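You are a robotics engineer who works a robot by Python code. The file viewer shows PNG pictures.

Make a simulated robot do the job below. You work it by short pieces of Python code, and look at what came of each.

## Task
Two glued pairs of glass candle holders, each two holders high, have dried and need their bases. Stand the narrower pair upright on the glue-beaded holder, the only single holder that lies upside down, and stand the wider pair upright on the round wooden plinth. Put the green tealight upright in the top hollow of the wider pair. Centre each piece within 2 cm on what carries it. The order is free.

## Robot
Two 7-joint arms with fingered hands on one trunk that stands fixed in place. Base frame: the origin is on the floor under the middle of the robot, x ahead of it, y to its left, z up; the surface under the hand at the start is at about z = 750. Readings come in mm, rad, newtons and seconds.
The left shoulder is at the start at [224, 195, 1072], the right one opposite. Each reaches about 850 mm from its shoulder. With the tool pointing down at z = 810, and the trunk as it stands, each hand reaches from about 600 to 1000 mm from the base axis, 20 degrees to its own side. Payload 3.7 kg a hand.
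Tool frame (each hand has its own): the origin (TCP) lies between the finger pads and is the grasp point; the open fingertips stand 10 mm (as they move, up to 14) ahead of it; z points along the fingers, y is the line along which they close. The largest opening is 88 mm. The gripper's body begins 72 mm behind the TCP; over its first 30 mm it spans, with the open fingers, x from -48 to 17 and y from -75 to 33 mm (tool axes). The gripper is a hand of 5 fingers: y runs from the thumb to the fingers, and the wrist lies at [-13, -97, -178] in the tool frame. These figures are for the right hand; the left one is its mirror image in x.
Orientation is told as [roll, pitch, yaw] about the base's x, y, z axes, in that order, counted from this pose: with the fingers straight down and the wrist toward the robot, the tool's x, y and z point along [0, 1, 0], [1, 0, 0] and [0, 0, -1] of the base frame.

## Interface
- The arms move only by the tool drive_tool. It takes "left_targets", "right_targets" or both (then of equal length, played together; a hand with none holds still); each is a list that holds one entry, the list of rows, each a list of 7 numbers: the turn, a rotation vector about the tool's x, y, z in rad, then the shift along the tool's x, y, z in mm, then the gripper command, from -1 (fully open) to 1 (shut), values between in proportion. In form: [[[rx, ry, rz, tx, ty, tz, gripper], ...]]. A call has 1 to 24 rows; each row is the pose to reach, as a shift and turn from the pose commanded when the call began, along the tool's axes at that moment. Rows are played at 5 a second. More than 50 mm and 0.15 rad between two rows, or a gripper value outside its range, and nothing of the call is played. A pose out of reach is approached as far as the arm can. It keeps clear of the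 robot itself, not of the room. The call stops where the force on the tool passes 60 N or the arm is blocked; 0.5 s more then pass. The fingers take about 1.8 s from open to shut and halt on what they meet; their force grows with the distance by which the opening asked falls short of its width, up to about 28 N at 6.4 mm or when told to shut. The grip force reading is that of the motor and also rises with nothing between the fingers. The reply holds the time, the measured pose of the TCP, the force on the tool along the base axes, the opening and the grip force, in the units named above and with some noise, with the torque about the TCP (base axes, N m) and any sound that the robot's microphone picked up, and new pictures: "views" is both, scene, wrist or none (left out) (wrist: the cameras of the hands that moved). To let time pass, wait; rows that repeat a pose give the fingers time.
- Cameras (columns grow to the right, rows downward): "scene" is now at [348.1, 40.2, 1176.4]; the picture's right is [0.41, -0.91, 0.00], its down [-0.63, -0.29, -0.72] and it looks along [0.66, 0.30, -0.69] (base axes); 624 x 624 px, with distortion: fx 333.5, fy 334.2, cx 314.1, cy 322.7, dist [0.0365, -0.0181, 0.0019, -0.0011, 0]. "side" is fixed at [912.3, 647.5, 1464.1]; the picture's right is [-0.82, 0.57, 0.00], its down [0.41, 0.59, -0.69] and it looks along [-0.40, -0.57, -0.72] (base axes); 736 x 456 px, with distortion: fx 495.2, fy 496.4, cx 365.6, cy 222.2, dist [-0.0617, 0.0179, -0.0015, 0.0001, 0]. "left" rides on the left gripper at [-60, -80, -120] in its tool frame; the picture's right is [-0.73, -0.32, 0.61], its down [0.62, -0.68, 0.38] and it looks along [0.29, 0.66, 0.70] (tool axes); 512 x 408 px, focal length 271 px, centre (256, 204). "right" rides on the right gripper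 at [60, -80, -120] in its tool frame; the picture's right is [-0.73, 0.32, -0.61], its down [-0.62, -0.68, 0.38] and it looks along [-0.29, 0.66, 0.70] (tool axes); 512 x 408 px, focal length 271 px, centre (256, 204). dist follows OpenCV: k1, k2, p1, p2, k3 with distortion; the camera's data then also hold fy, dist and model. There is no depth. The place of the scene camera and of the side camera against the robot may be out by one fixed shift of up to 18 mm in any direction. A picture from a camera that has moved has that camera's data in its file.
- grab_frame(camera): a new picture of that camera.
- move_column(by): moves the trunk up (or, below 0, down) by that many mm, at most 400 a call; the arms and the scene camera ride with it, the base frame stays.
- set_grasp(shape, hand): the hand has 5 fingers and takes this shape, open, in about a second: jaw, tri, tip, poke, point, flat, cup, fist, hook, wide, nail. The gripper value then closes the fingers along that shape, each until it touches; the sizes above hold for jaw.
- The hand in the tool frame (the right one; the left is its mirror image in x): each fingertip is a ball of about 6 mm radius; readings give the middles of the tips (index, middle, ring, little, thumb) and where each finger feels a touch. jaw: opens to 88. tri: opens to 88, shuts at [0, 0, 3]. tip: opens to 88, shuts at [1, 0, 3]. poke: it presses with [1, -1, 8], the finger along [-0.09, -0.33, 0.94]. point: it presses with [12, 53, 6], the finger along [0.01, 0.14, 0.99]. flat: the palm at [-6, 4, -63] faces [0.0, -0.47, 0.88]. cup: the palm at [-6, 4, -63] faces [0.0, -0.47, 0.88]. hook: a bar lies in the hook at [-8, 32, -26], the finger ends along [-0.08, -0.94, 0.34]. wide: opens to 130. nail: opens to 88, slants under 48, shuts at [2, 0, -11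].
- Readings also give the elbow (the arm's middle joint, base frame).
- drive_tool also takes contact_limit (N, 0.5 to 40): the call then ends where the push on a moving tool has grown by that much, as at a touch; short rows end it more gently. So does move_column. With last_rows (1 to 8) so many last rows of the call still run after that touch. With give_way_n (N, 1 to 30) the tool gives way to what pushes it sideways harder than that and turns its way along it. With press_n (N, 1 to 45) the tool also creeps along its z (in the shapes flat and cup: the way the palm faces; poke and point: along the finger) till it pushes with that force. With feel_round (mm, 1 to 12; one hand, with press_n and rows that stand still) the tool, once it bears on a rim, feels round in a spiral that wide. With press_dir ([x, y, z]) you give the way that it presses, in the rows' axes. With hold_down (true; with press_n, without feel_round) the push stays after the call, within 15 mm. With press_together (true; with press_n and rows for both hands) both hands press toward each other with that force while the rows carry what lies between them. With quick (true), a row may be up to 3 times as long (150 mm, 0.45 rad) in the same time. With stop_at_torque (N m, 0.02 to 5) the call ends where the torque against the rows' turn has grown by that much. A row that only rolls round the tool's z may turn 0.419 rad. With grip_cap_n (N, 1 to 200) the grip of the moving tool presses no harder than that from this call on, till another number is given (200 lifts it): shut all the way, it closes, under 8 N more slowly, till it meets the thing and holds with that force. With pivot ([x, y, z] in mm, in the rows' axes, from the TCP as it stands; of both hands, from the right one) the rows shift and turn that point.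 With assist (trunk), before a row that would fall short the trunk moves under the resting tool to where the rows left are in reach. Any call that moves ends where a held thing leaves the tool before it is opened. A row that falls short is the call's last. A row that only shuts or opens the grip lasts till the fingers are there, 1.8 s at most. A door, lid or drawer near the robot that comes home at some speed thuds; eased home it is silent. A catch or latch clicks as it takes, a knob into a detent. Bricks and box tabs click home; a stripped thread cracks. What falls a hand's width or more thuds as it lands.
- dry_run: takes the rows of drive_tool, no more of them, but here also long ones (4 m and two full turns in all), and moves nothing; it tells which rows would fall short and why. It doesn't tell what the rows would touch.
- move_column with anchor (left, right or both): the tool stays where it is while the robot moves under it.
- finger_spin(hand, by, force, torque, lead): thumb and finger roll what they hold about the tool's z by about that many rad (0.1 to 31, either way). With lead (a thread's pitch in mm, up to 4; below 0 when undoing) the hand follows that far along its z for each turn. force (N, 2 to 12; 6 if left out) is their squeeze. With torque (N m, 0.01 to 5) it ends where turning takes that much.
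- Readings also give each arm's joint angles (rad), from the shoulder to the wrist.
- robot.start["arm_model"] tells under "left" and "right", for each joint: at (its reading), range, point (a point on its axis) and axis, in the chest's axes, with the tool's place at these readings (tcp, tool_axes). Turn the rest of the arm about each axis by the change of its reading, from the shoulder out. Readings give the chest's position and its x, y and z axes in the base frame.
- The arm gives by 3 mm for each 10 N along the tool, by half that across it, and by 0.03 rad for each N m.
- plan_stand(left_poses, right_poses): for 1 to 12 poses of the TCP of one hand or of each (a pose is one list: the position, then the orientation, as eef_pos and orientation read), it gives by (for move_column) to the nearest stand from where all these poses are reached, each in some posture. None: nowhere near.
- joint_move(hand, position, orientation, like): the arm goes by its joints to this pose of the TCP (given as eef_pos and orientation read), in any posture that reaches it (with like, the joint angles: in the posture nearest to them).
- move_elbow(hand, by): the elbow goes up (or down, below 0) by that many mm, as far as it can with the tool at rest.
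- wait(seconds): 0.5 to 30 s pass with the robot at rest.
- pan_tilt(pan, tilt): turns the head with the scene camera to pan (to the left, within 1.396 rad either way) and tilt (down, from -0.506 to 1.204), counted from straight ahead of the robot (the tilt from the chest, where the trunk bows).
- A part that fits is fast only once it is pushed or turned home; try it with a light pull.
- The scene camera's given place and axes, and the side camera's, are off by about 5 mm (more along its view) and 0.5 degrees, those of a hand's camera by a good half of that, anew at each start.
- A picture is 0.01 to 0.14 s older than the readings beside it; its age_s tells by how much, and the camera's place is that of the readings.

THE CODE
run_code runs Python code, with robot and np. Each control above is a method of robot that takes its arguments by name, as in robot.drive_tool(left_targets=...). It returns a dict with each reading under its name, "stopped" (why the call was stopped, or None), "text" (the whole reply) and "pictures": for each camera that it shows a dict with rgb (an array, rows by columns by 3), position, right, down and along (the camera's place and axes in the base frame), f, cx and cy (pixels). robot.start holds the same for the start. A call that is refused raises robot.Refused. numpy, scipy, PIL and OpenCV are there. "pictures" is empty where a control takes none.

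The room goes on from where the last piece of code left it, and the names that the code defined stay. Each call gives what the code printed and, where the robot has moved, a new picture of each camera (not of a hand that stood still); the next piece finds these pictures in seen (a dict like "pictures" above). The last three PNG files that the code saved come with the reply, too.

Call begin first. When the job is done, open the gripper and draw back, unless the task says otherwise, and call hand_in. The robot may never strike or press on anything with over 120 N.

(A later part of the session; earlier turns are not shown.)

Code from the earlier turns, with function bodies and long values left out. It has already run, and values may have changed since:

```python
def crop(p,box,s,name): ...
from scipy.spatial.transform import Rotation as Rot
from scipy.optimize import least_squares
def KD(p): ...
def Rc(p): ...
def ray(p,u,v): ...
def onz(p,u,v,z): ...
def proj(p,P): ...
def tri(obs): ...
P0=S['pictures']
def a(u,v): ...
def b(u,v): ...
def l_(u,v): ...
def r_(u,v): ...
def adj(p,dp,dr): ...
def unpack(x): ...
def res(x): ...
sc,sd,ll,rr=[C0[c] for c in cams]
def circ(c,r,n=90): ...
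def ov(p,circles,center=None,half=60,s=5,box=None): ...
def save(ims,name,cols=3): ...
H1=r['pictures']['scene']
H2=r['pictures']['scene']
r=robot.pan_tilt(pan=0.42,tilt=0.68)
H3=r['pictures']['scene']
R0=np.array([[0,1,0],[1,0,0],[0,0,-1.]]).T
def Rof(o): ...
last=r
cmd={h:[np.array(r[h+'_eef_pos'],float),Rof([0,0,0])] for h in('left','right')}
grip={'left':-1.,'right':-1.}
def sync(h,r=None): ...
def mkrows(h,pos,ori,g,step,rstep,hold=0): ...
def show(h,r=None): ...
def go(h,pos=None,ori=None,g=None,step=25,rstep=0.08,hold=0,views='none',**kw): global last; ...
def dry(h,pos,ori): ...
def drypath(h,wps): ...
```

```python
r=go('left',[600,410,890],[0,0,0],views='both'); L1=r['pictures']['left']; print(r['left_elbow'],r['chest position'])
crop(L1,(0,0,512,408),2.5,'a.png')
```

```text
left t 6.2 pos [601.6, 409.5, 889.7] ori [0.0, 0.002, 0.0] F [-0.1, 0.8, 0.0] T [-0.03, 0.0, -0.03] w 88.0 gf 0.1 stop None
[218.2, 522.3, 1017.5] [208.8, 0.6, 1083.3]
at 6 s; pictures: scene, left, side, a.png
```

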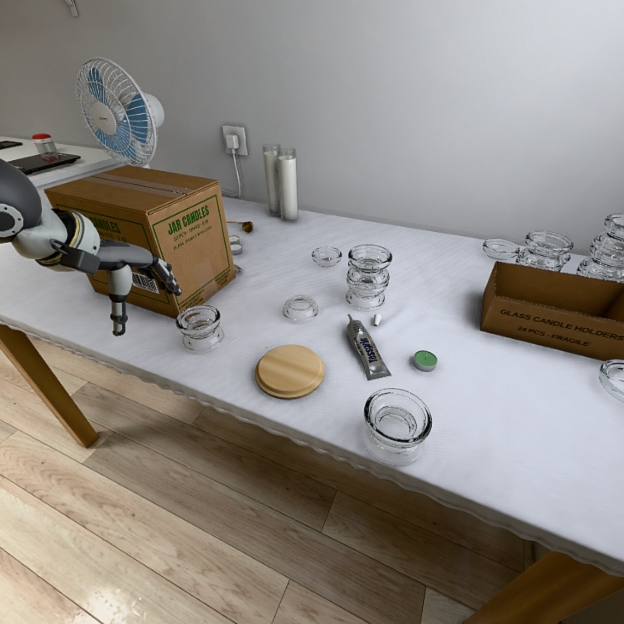

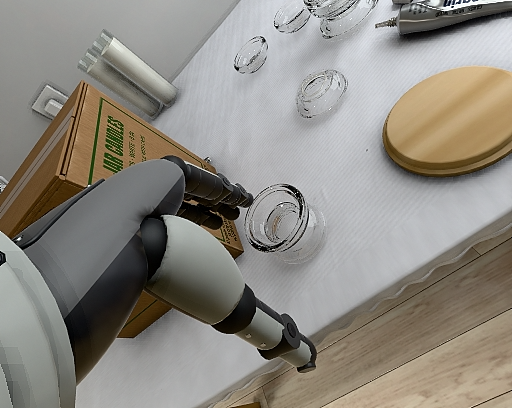

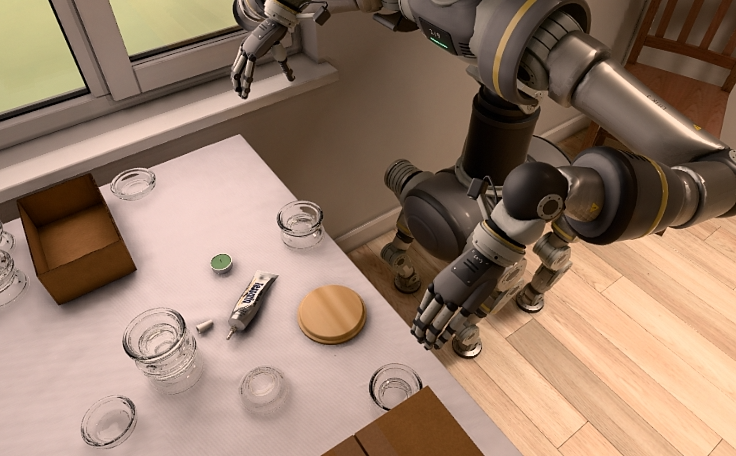

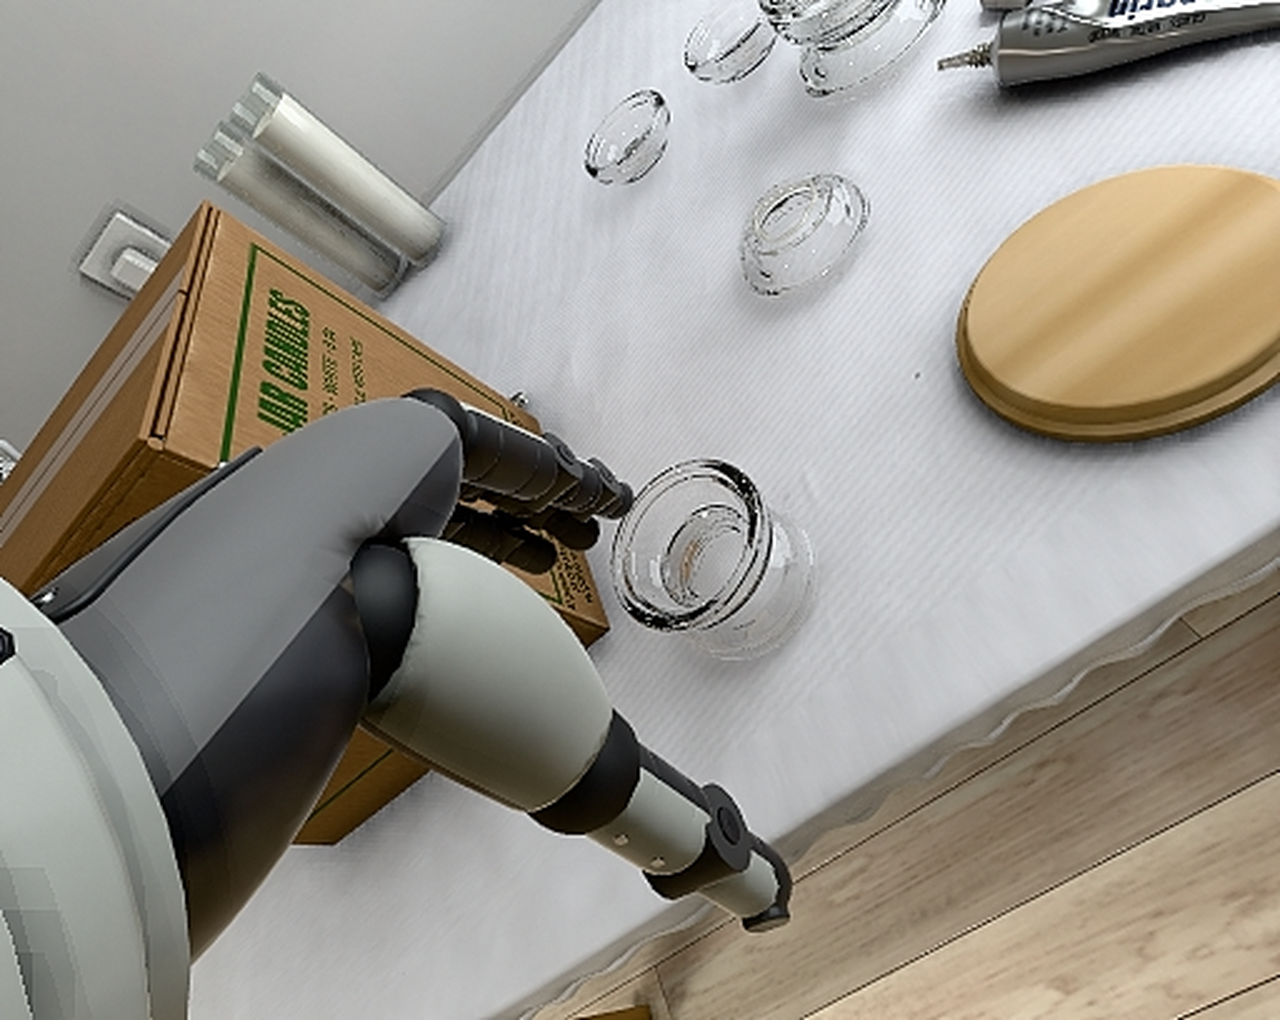

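```python
r=go('left',[640,290,890],[0,0,0],views='wrist'); L2=robot.grab_frame(camera='left')['pictures']['left']
r=go('left',[790,310,860],[0,0,0],views='wrist'); L3=robot.grab_frame(camera='left')['pictures']['left']
r=go('left',[836,300,850],[0,0,-0.3],views='wrist'); L4=robot.grab_frame(camera='left')['pictures']['left']
print(r['left_elbow'],r['chest position'])
crop(L2,(0,0,512,408),2.5,'a.png');crop(L3,(0,0,512,408),2.5,'b.png');crop(L4,(0,0,512,408),2.5,'c.png')
```

```text
left t 7.8 pos [640.4, 288.6, 889.3] ori [0.0, 0.0, 0.0] F [0.1, 0.0, -0.4] T [0.01, 0.0, -0.01] w 88.0 gf 0.2 stop None
left t 9.6 pos [791.7, 308.0, 860.3] ori [0.0, 0.0, -0.002] F [0.1, 0.6, -0.4] T [0.0, 0.01, 0.01] w 88.0 gf 0.1 stop None
left t 10.8 pos [836.0, 299.3, 849.1] ori [0.003, -0.001, -0.305] F [0.7, 0.9, -0.2] T [-0.03, 0.01, -0.02] w 88.0 gf 0.1 stop None
[468.9, 417.2, 1131.8] [208.5, 0.6, 1083.7]
at 11 s; pictures: scene, left, side, a.png, b.png, c.png
```

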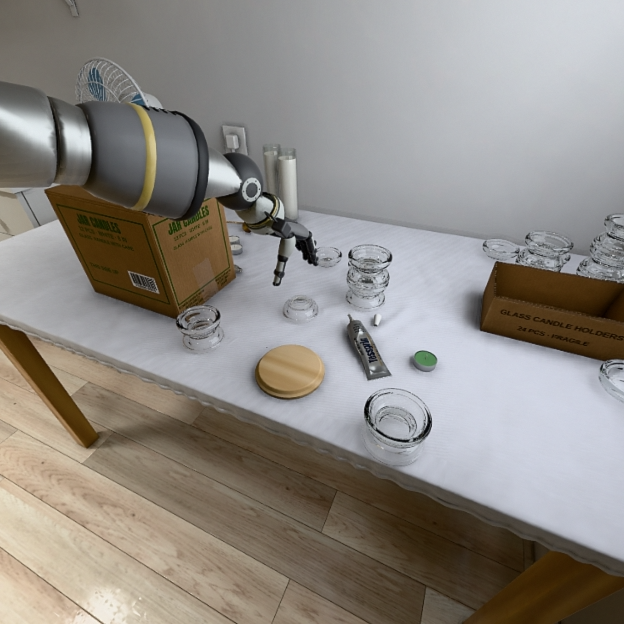

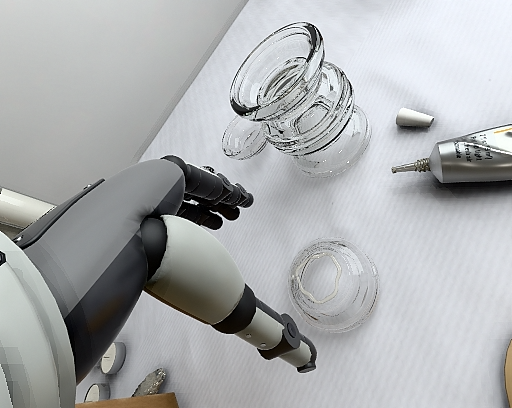

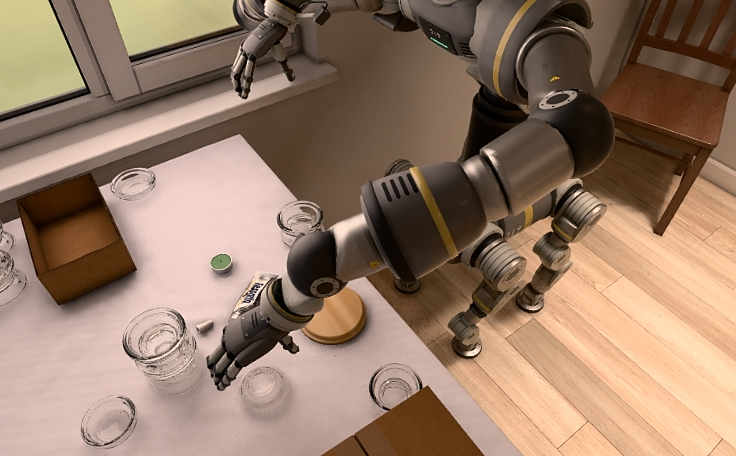

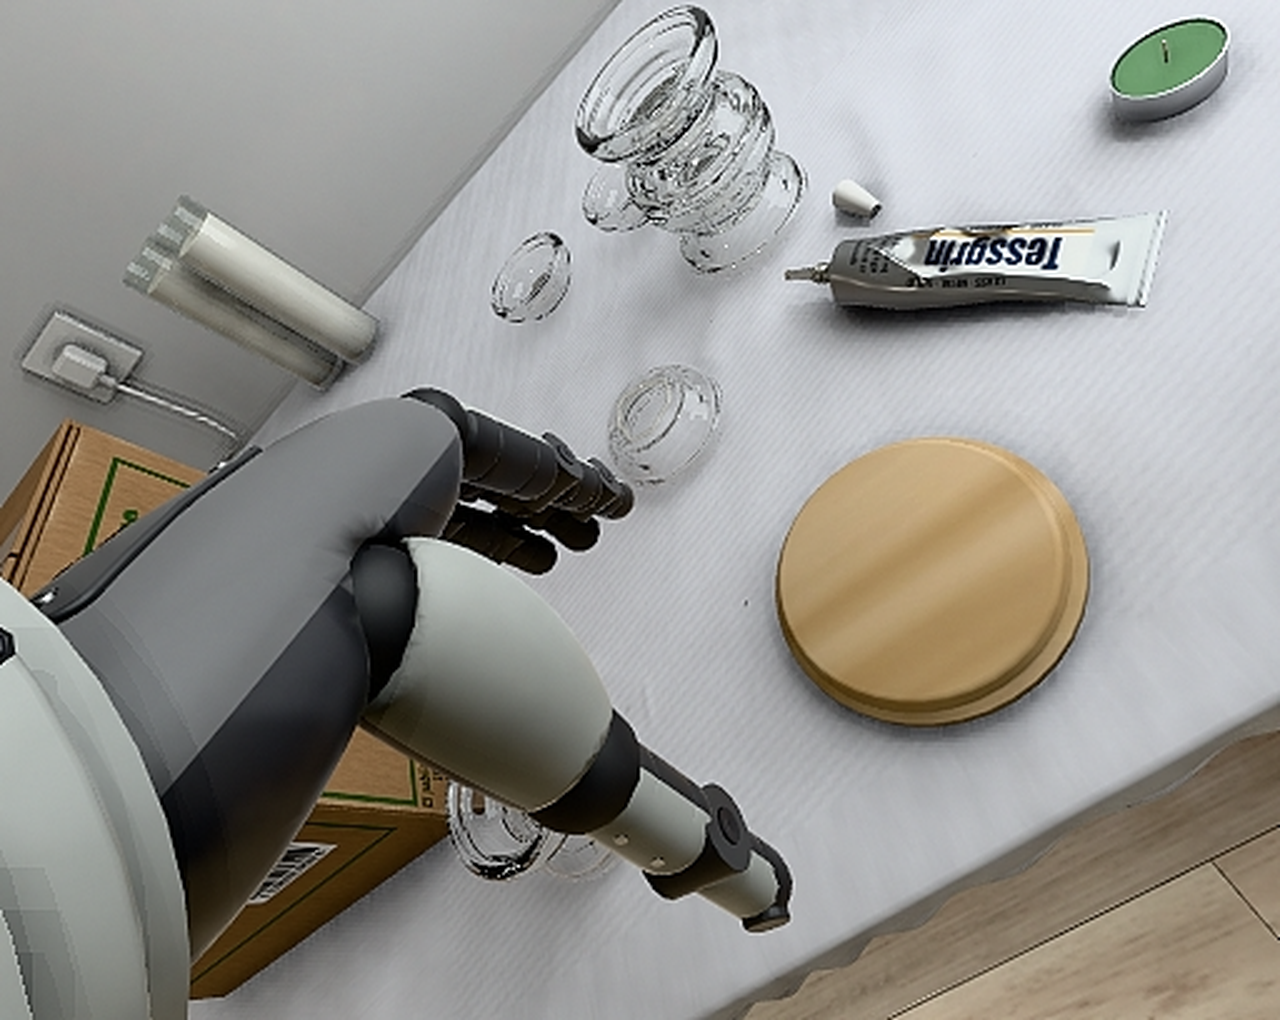

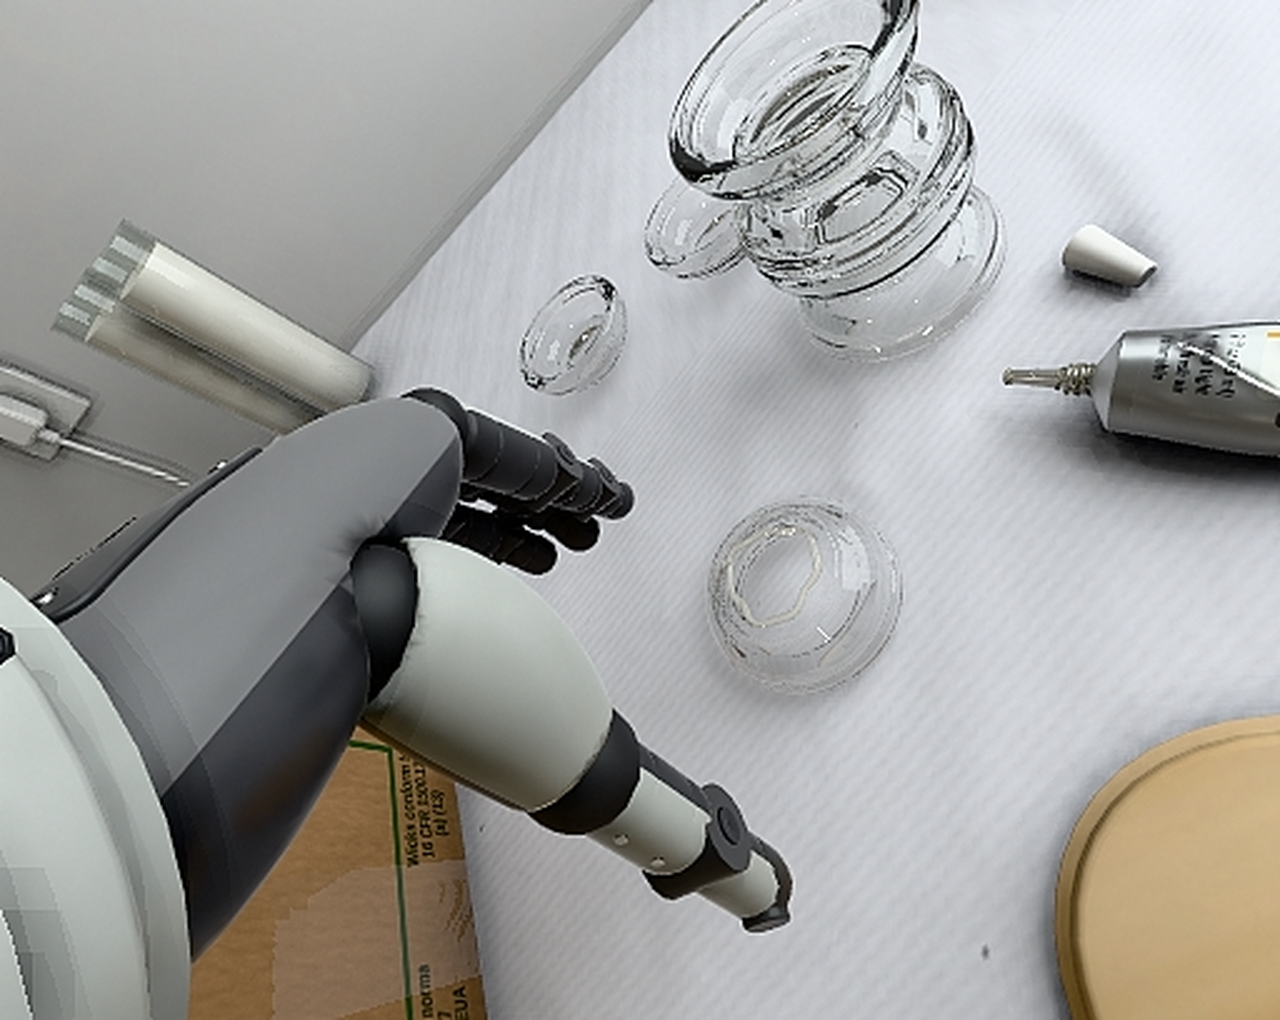

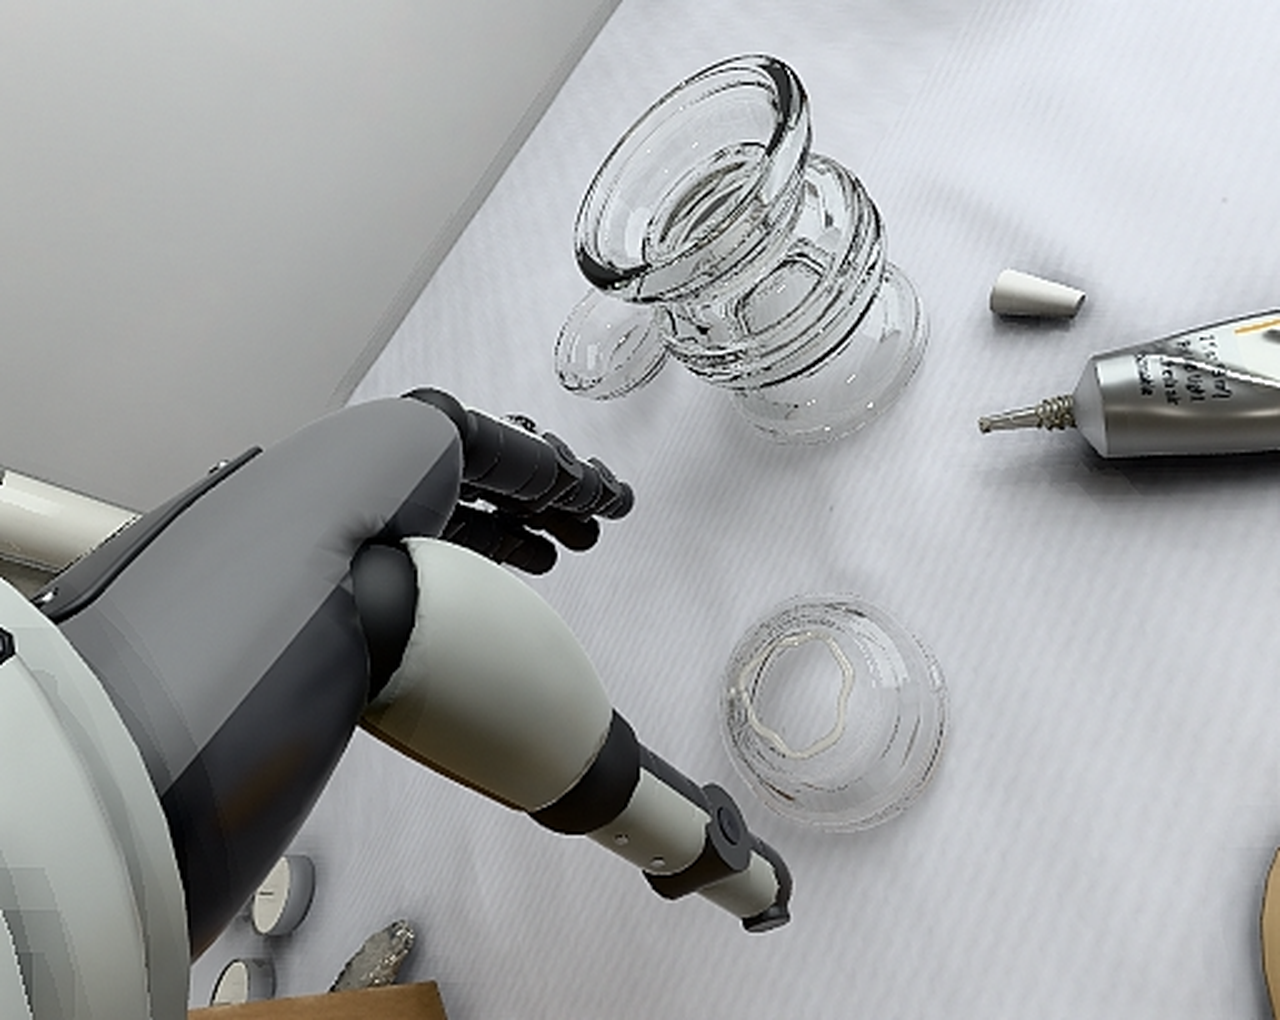

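```python
def z(u,v,s=2.5): return ((u+.5)/s-.5,(v+.5)/s-.5)
L0=P0['left']
obsL={
'speck':[(L0,l_(410,540)),(L1,z(917,376)),(L2,z(746,603)),(L3,z(985,952))],
'tip':[(L0,l_(447,221)),(L1,z(938,65)),(L2,z(785,275)),(L3,z(1005,377)),(L4,z(980,425))],
'capend':[(L2,z(876,211)),(L3,z(1149,274)),(L4,z(1081,304))],
'speck2':[(L2,z(712,319)),(L3,z(857,425)),(L4,z(831,509))],
'tubeL':[(L0,l_(803,200)),(L2,z(1144,306))],
'tubeR':[(L0,l_(823,117)),(L2,z(1168,210))],
'bead':[(L1,z(788,214)),(L2,z(648,410)),(L3,z(774,577)),(L4,z(798,695))],
}
def adjh(p,x):
    R=Rc(p).T; return adj(p,R@x[:3],R@x[3:6])
def calib(obs):
    nm=list(obs)
    def res(x):
        r=list(x[:3]/2)+list(x[3:6]/0.004)
        for n,Xn in zip(nm,x[6:].reshape(-1,3)):
            for p,uv in obs[n]: r+=list((proj(adjh(p,x),Xn)[0]-uv)/0.6)
        return np.array(r)
    x0=np.r_[np.zeros(6),np.concatenate([tri([(p,*uv) for p,uv in obs[n]])[0] for n in nm])]
    print('raw',dict(zip(nm,x0[6:].reshape(-1,3).tolist())),0.5*np.sum(res(x0)**2))
    f=least_squares(res,x0,x_scale='jac')
    print(f.x[:6].round(4),f.cost)
    for n,Xn in zip(nm,f.x[6:].reshape(-1,3)): print(n,Xn.round(1))
    return f.x[:6]
xl=calib(obsL)
cl=lambda p: adjh(p,xl)
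print('A top',tri([(cl(L0),*l_(180,698)),(cl(L1),*z(692,545)),(sc,*a(153,418)),(sd,*b(1006,622))]))
print('box',onz(cl(L1),*z(609,629),750), tri([(cl(L1),*z(207,202)),(cl(L2),*z(70,420))]))
A=[((690.4,422.4,799),37),((690.4,422.4,754),36)]
I=[((838,296.7,778),20),((838,296.7,754),36)]
Pl=[((683,240,764),48),((683,240,754),54)]
save([ov(cl(L1),A,(690,422,780),62,4)]+[ov(cl(p),I,(838,296,770),62,4) for p in (L1,L2,L3,L4)]+[ov(cl(L2),Pl,(683,240,760),82,3)],'a.png')
```

```text
raw {'speck': [719.6, 309.6, 748.0], 'tip': [851.3, 197.9, 765.4], 'capend': [856.8, 142.9, 752.1], 'speck2': [888.2, 242.4, 747.5], 'tubeL': [719.7, 115.7, 744.7], 'tubeR': [747.0, 83.4, 745.6], 'bead': [839.8, 298.3, 771.8]} 41.743079136772465
[ 8.5160e-01 -2.5311e+00  5.6810e-01  1.0500e-02 -2.9000e-03  1.8000e-03] 13.447105437974184
speck [723.4 305.9 751.2]
tip [851.6 194.8 771.2]
capend [858.2 139.9 756. ]
speck2 [888.2 238.8 753.6]
tubeL [719.2 114.8 752.4]
tubeR [745.8  82.3 753.3]
bead [841.5 294.4 776.5]
A top (array([690.8, 420.6, 800.6]), [array([0.4, 1.1]), array([-0.9,  1.2]), array([ 1.9, -1. ]), array([ 0.6, -0.6])])
box [723.6640234  499.39458681 750.        ] (array([902.9, 495.4, 969.8]), [array([0.7, 0.5]), array([-0.8, -0.3])])
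at 11 s; pictures: a.png
```

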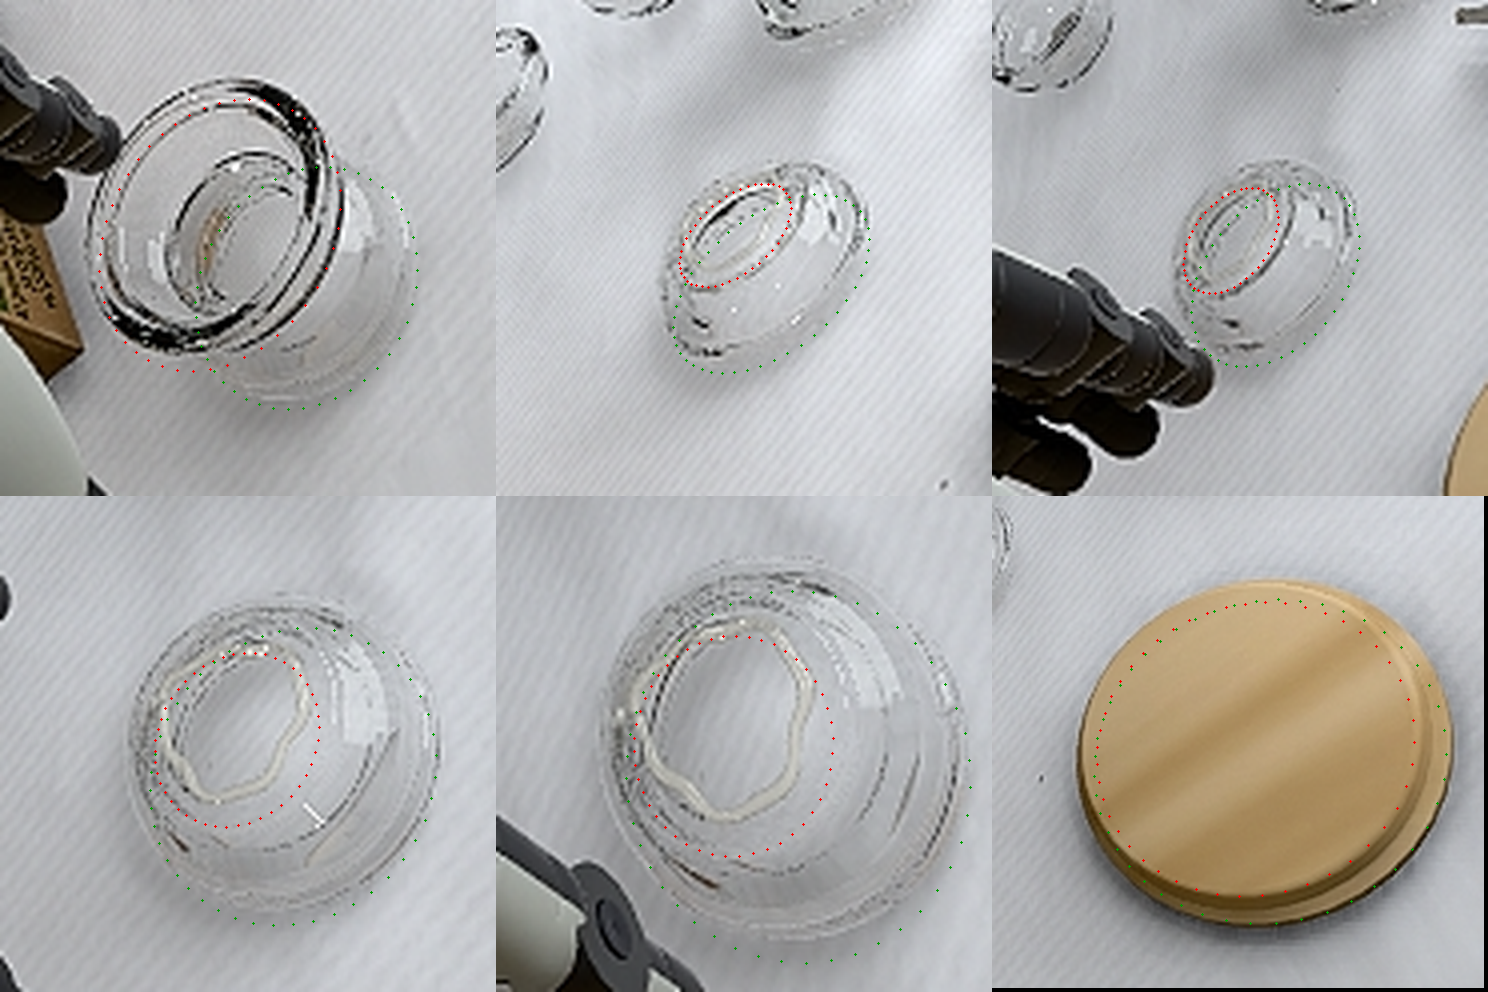

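```python
go('left',[780,330,880],[0,0,-0.3])
last=robot.set_grasp(shape='wide',hand='left'); print(last['left_fingertips'],last['left_width'])
for g in(-0.6,-0.3,-0.1,0.1,-0.8):
    go('left',g=g,hold=2); print(g,last['left_fingertips'])
def tcpfor(c,yaw,dx,z): return [c[0]+np.sin(yaw)*dx,c[1]-np.cos(yaw)*dx,z]
Ac=np.array([691.5,420.])
r=go('left',tcpfor(Ac,-0.3,3,840),[0,0,-0.3],views='both',hold=1); L5=robot.grab_frame(camera='left')['pictures']['left']
def tips(h,r=None):
    r=r or last; return np.array(r[h+'_eef_pos'])+np.array(r[h+'_fingertips'])@Rof(r[h+'_orientation']).T
print(tips('left').round(1), r['left_elbow'])
A=[((*Ac,798),37),((*Ac,755),36)]+[(t,0.5) for t in tips('left')]
save([ov(cl(L5),A,box=(170,130,420,400),s=4)],'a.png')
```

```text
left t 11.9 pos [780.6, 330.3, 877.9] ori [-0.004, -0.001, -0.302] F [-0.6, -0.6, -0.1] T [-0.01, 0.02, -0.01] w 88.0 gf 0.0 stop None
[[-4.7, 69.2, -10.9], [9.0, 68.4, -10.3], [23.4, 67.3, -10.9], [38.0, 61.7, -28.4], [-0.3, -70.0, -12.6]] 128.2
left t 14.5 pos [781.3, 329.0, 878.3] ori [-0.004, -0.001, -0.302] F [0.9, -0.3, -0.3] T [0.02, 0.0, 0.01] w 103.2 gf 0.1 stop None
-0.6 [[-4.6, 57.3, -1.9], [8.6, 56.5, -2.0], [23.5, 59.6, -5.9], [35.5, 56.1, -22.3], [-0.4, -56.9, -3.6]]
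left t 15.9 pos [781.3, 329.0, 878.3] ori [-0.004, -0.001, -0.302] F [-0.4, 0.0, 0.8] T [0.0, -0.01, 0.03] w 85.1 gf 0.1 stop None
-0.3 [[-5.2, 48.1, 3.0], [9.6, 47.6, 2.2], [23.1, 48.8, -0.5], [36.1, 47.1, -16.2], [-0.3, -48.6, 1.4]]
left t 17.2 pos [781.3, 329.0, 878.3] ori [-0.004, -0.001, -0.302] F [0.3, 0.5, -0.1] T [0.01, 0.0, -0.03] w 71.7 gf 0.0 stop None
-0.1 [[-5.1, 41.2, 3.3], [9.0, 41.7, 2.9], [23.1, 43.1, 0.2], [36.0, 43.8, -12.3], [-0.1, -40.6, 3.4]]
left t 18.6 pos [781.3, 329.1, 878.3] ori [-0.004, -0.001, -0.302] F [-0.5, 0.3, -0.4] T [-0.01, 0.01, -0.02] w 59.5 gf 0.2 stop None
0.1 [[-5.1, 35.8, 2.7], [8.9, 34.5, 3.5], [22.7, 36.1, -0.1], [36.5, 36.8, -11.2], [0.5, -36.5, 3.6]]
left t 20.6 pos [781.3, 329.1, 878.3] ori [-0.004, -0.001, -0.302] F [0.0, 0.4, -0.7] T [-0.02, -0.01, -0.01] w 117.7 gf 0.0 stop None
-0.8 [[-5.0, 64.1, -7.5], [9.1, 64.8, -5.0], [22.5, 65.1, -9.0], [37.4, 60.9, -27.0], [-0.1, -65.4, -7.0]]
left t 22.3 pos [690.8, 416.4, 838.2] ori [-0.004, -0.001, -0.304] F [-0.7, 0.0, -0.3] T [0.01, -0.02, 0.02] w 117.7 gf 0.1 stop None
[[750.5 392.5 845.8]
 [755.4 405.7 843.2]
 [759.7 418.4 847.2]
 [760.1 434.  865.1]
 [628.5 436.8 846.6]] [310.9, 517.8, 1102.6]
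at 22 s; pictures: scene, left, side, a.png
```

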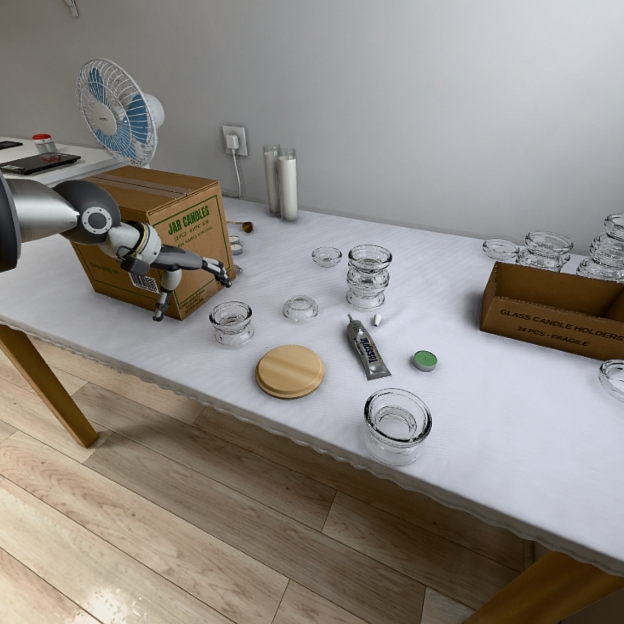

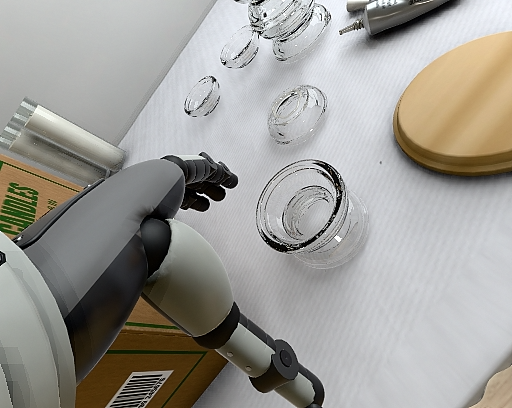

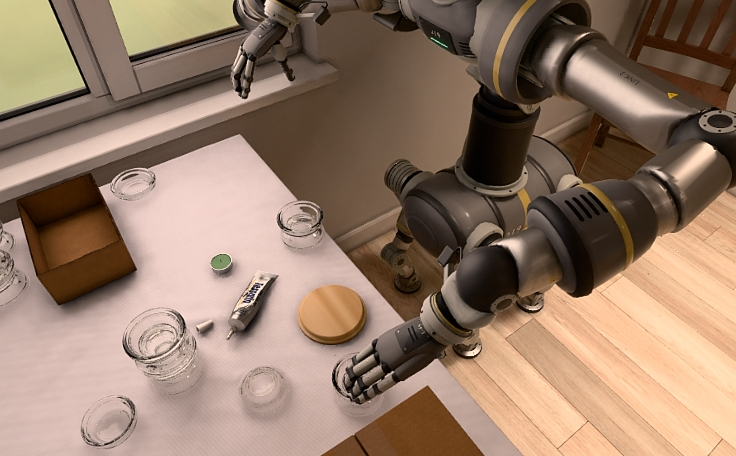

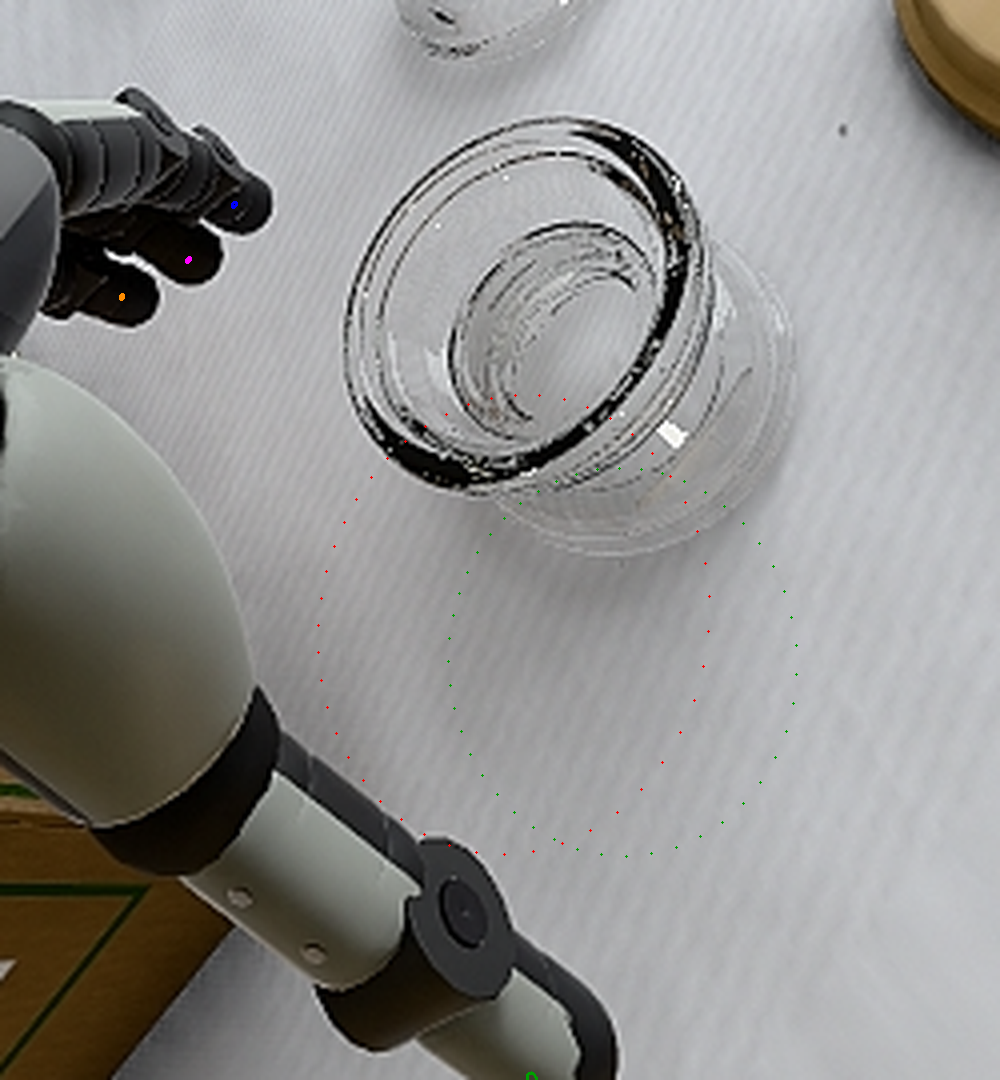

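```python
last=robot.wait(seconds=2); show('left')
L6=robot.grab_frame(camera='left')['pictures']['left']; SC=robot.grab_frame(camera='scene')['pictures']['scene']; SD=robot.grab_frame(camera='side')['pictures']['side']
def fitcirc(p,uvs,zz):
    X=np.array([onz(p,u,v,zz) for u,v in uvs])[:,:2]
    f=least_squares(lambda q:np.linalg.norm(X-q[:2],axis=1)-q[2],[*X.mean(0),35]); return f.x.round(1),f.fun.round(1)
def zz(u,v,b=(170,130),s=4): return (b[0]+(u+.5)/s-.5,b[1]+(v+.5)/s-.5)
rim=[zz(*q) for q in [(343,350),(372,245),(450,160),(560,115),(640,135),(697,215),(714,300),(660,420),(570,478),(475,495),(385,455)]]
for h in(794,797,800): print(h,fitcirc(cl(L5),rim,h))
bot=[zz(*q) for q in [(500,505),(560,545),(620,555),(700,530),(765,465),(797,360),(775,285),(725,240)]]
print(fitcirc(cl(L5),bot,755))
d1=np.abs(SC['rgb'].astype(int)-H3['rgb'].astype(int)).max(2); d2=np.abs(SD['rgb'].astype(int)-P0['side']['rgb'].astype(int)).max(2)
save([np.dstack([np.clip(d*3,0,255).astype(np.uint8)]*3) for d in(d1,d2)],'a.png')
print(np.abs(L6['rgb'].astype(int)-L5['rgb'].astype(int))[150:280,250:380].mean())
crop(L6,(0,0,512,408),2.5,'b.png')
```

```text
left t 24.3 pos [691.0, 416.4, 838.5] ori [-0.004, -0.001, -0.302] F [-0.6, -0.2, -1.6] T [-0.03, 0.0, -0.02] w 117.7 gf 0.1 stop None
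794 (array([731.5, 376.7,  39.8]), array([ 0.5,  0.6, -0.3,  0.3, -0.5, -1.4,  0.9,  1.6, -0.3, -0.9, -0.7]))
797 (array([729. , 376.7,  39.1]), array([ 0.5,  0.6, -0.3,  0.3, -0.4, -1.4,  0.9,  1.6, -0.3, -0.9, -0.7]))
800 (array([726.6, 376.8,  38.4]), array([ 0.5,  0.6, -0.3,  0.3, -0.4, -1.4,  0.9,  1.6, -0.3, -0.9, -0.7]))
(array([725.9, 376.6,  37.3]), array([ 0.1, -0.2,  0.2,  0.2, -0.3, -0. ,  0.1, -0.1]))
23.514477317554242
at 24 s; pictures: scene, side, a.png, b.png
```

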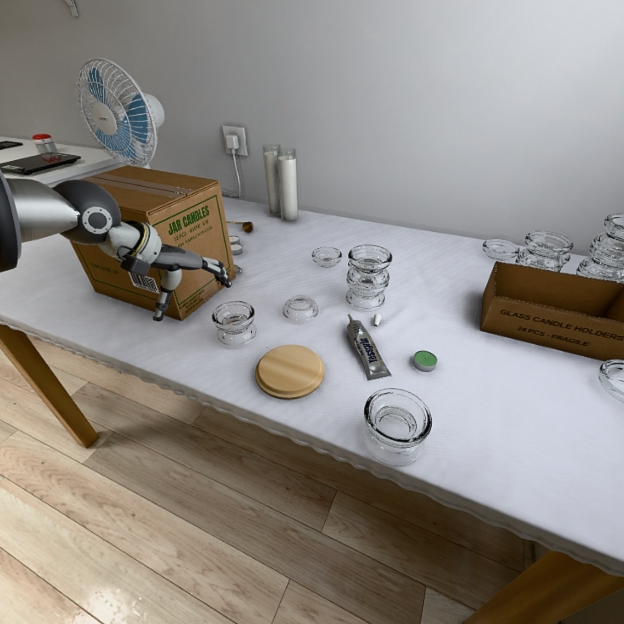

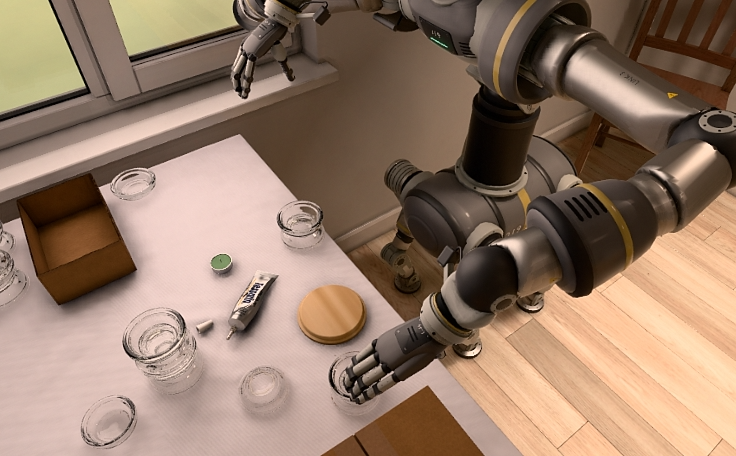

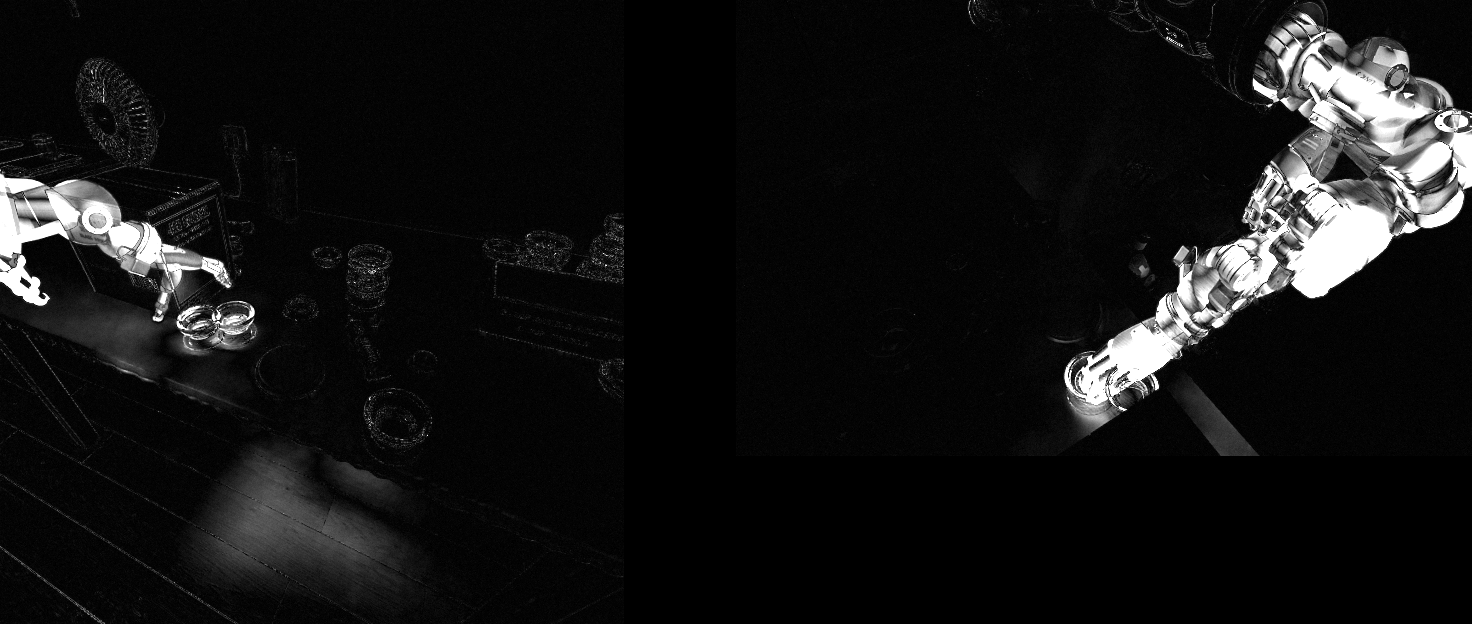

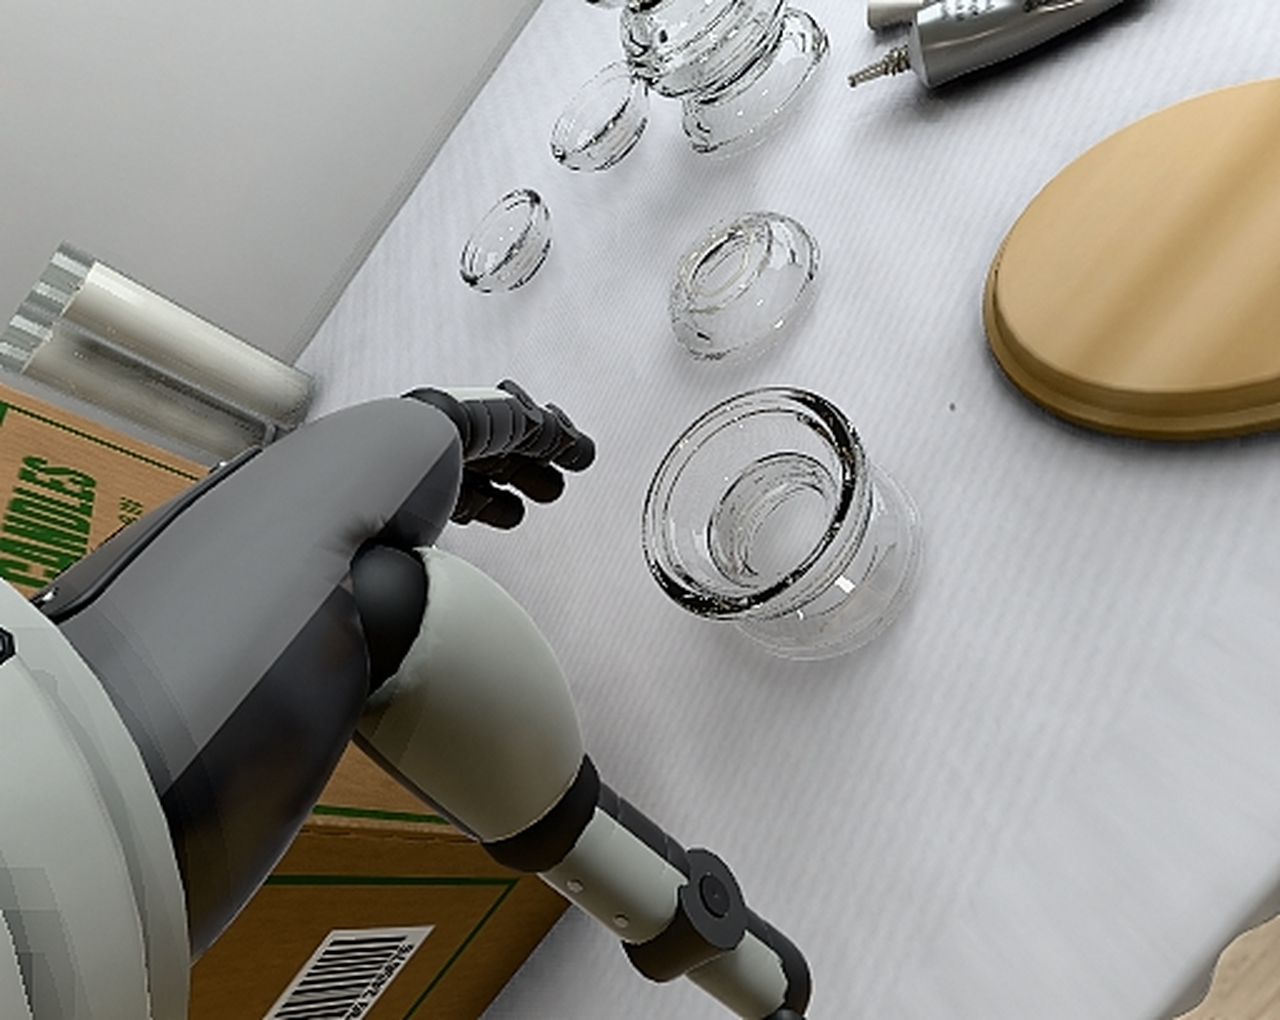

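```python
last=robot.wait(seconds=3)
L7=robot.grab_frame(camera='left')['pictures']['left']
print(np.abs(L6['rgb'].astype(int)-L7['rgb'].astype(int))[150:280,250:380].mean())
rim=[z(*q) for q in [(642,535),(660,465),(710,412),(778,387),(830,400),(862,445),(871,495),(840,570),(785,607),(722,621),(668,594)]]
print(fitcirc(cl(L7),rim,800))
bot=[z(*q) for q in [(738,628),(770,652),(810,660),(860,643),(905,595),(923,535),(910,490)]]
print(fitcirc(cl(L7),bot,755))
Ac=fitcirc(cl(L7),rim,800)[0][:2]
r=go('left',tcpfor(Ac,-0.3,3,835),[0,0,-0.3],views='both',hold=1,step=15); L8=robot.grab_frame(camera='left')['pictures']['left']
A=[((*Ac,800),38),((*Ac,755),37)]
save([ov(cl(p),A,box=(190,130,420,400),s=3) for p in (L7,L8)],'a.png')
```

```text
7.462149901380671
(array([729.5, 373.6,  38.4]), array([ 0.3,  0.9,  0. , -0.2, -0.5, -1. ,  0.6,  1.6, -0.3, -0.4, -1.1]))
(array([729.6, 373.2,  37.8]), array([-0.4,  0. ,  0.7,  0.1, -0.7,  0.1,  0.3]))
left t 28.7 pos [729.7, 369.7, 834.4] ori [-0.004, 0.001, -0.302] F [-0.8, -0.9, 0.1] T [-0.03, 0.0, -0.03] w 117.7 gf 0.1 stop None
at 29 s; pictures: scene, left, side, a.png
```

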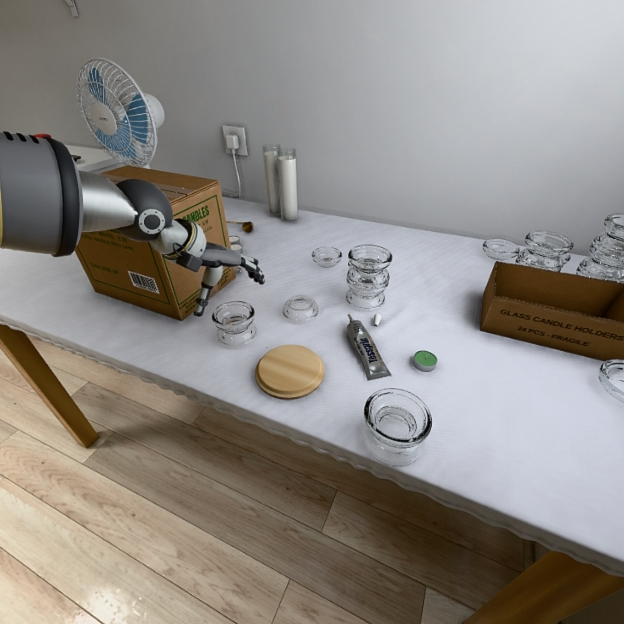

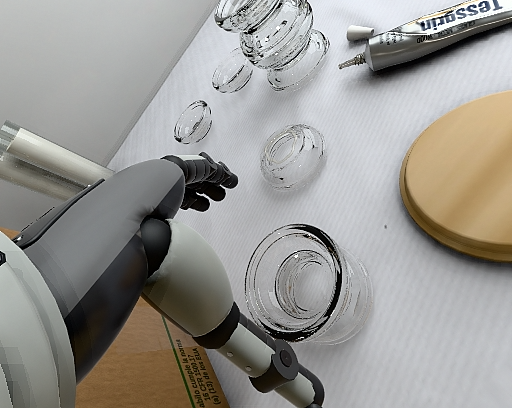

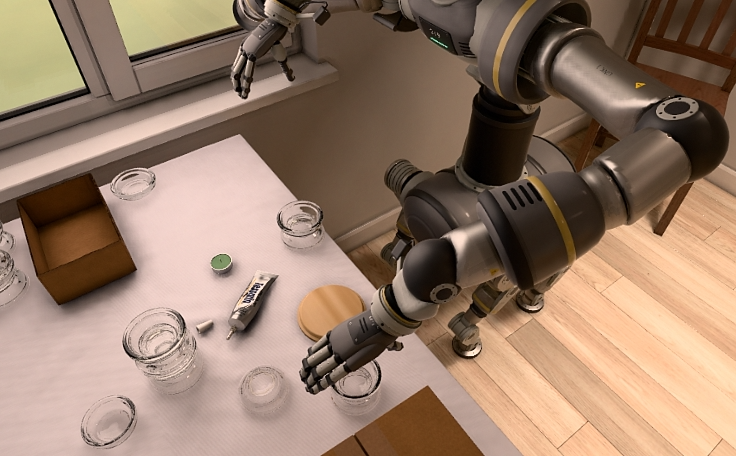

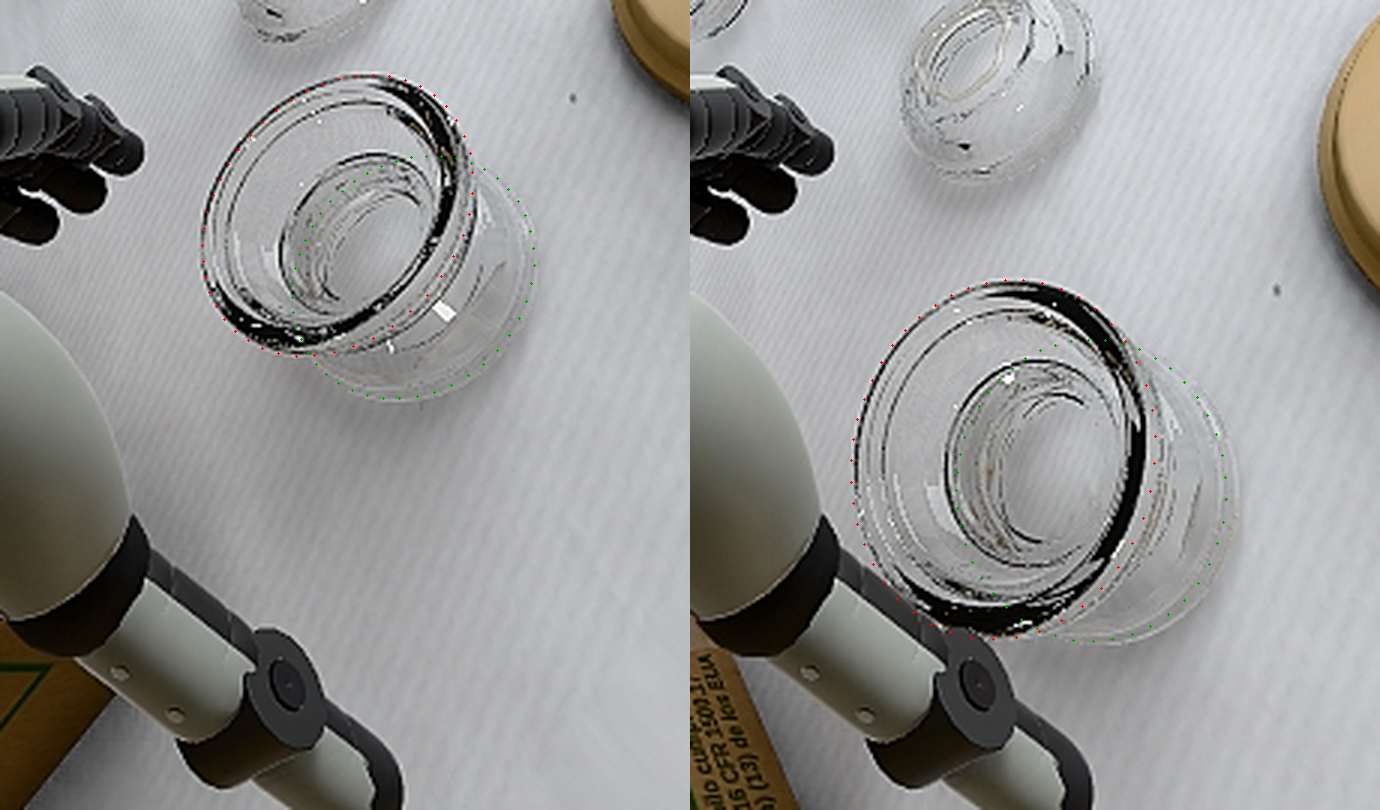

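```python
Ac=np.array([729.,372.8])
r=go('left',tcpfor(Ac,-0.3,3,796.5),[0,0,-0.3],g=-0.65,views='both',hold=1,step=8,contact_limit=4); L9=robot.grab_frame(camera='left')['pictures']['left']
print(tips('left').round(1))
A=[((*Ac,800),38),((*Ac,755),37)]
save([ov(cl(p),A,box=(150,130,420,400),s=4) for p in (L9,)],'a.png')
```

```text
left t 30.6 pos [729.0, 370.1, 795.1] ori [-0.004, 0.001, -0.302] F [-0.6, -0.7, 0.1] T [0.0, -0.03, -0.02] w 107.2 gf 0.1 stop None
[[784.2 347.7 799.8]
 [789.3 360.5 796.4]
 [792.9 374.3 801.2]
 [793.5 388.  817.6]
 [672.6 388.3 799.8]]
at 31 s; pictures: scene, left, side, a.png
```

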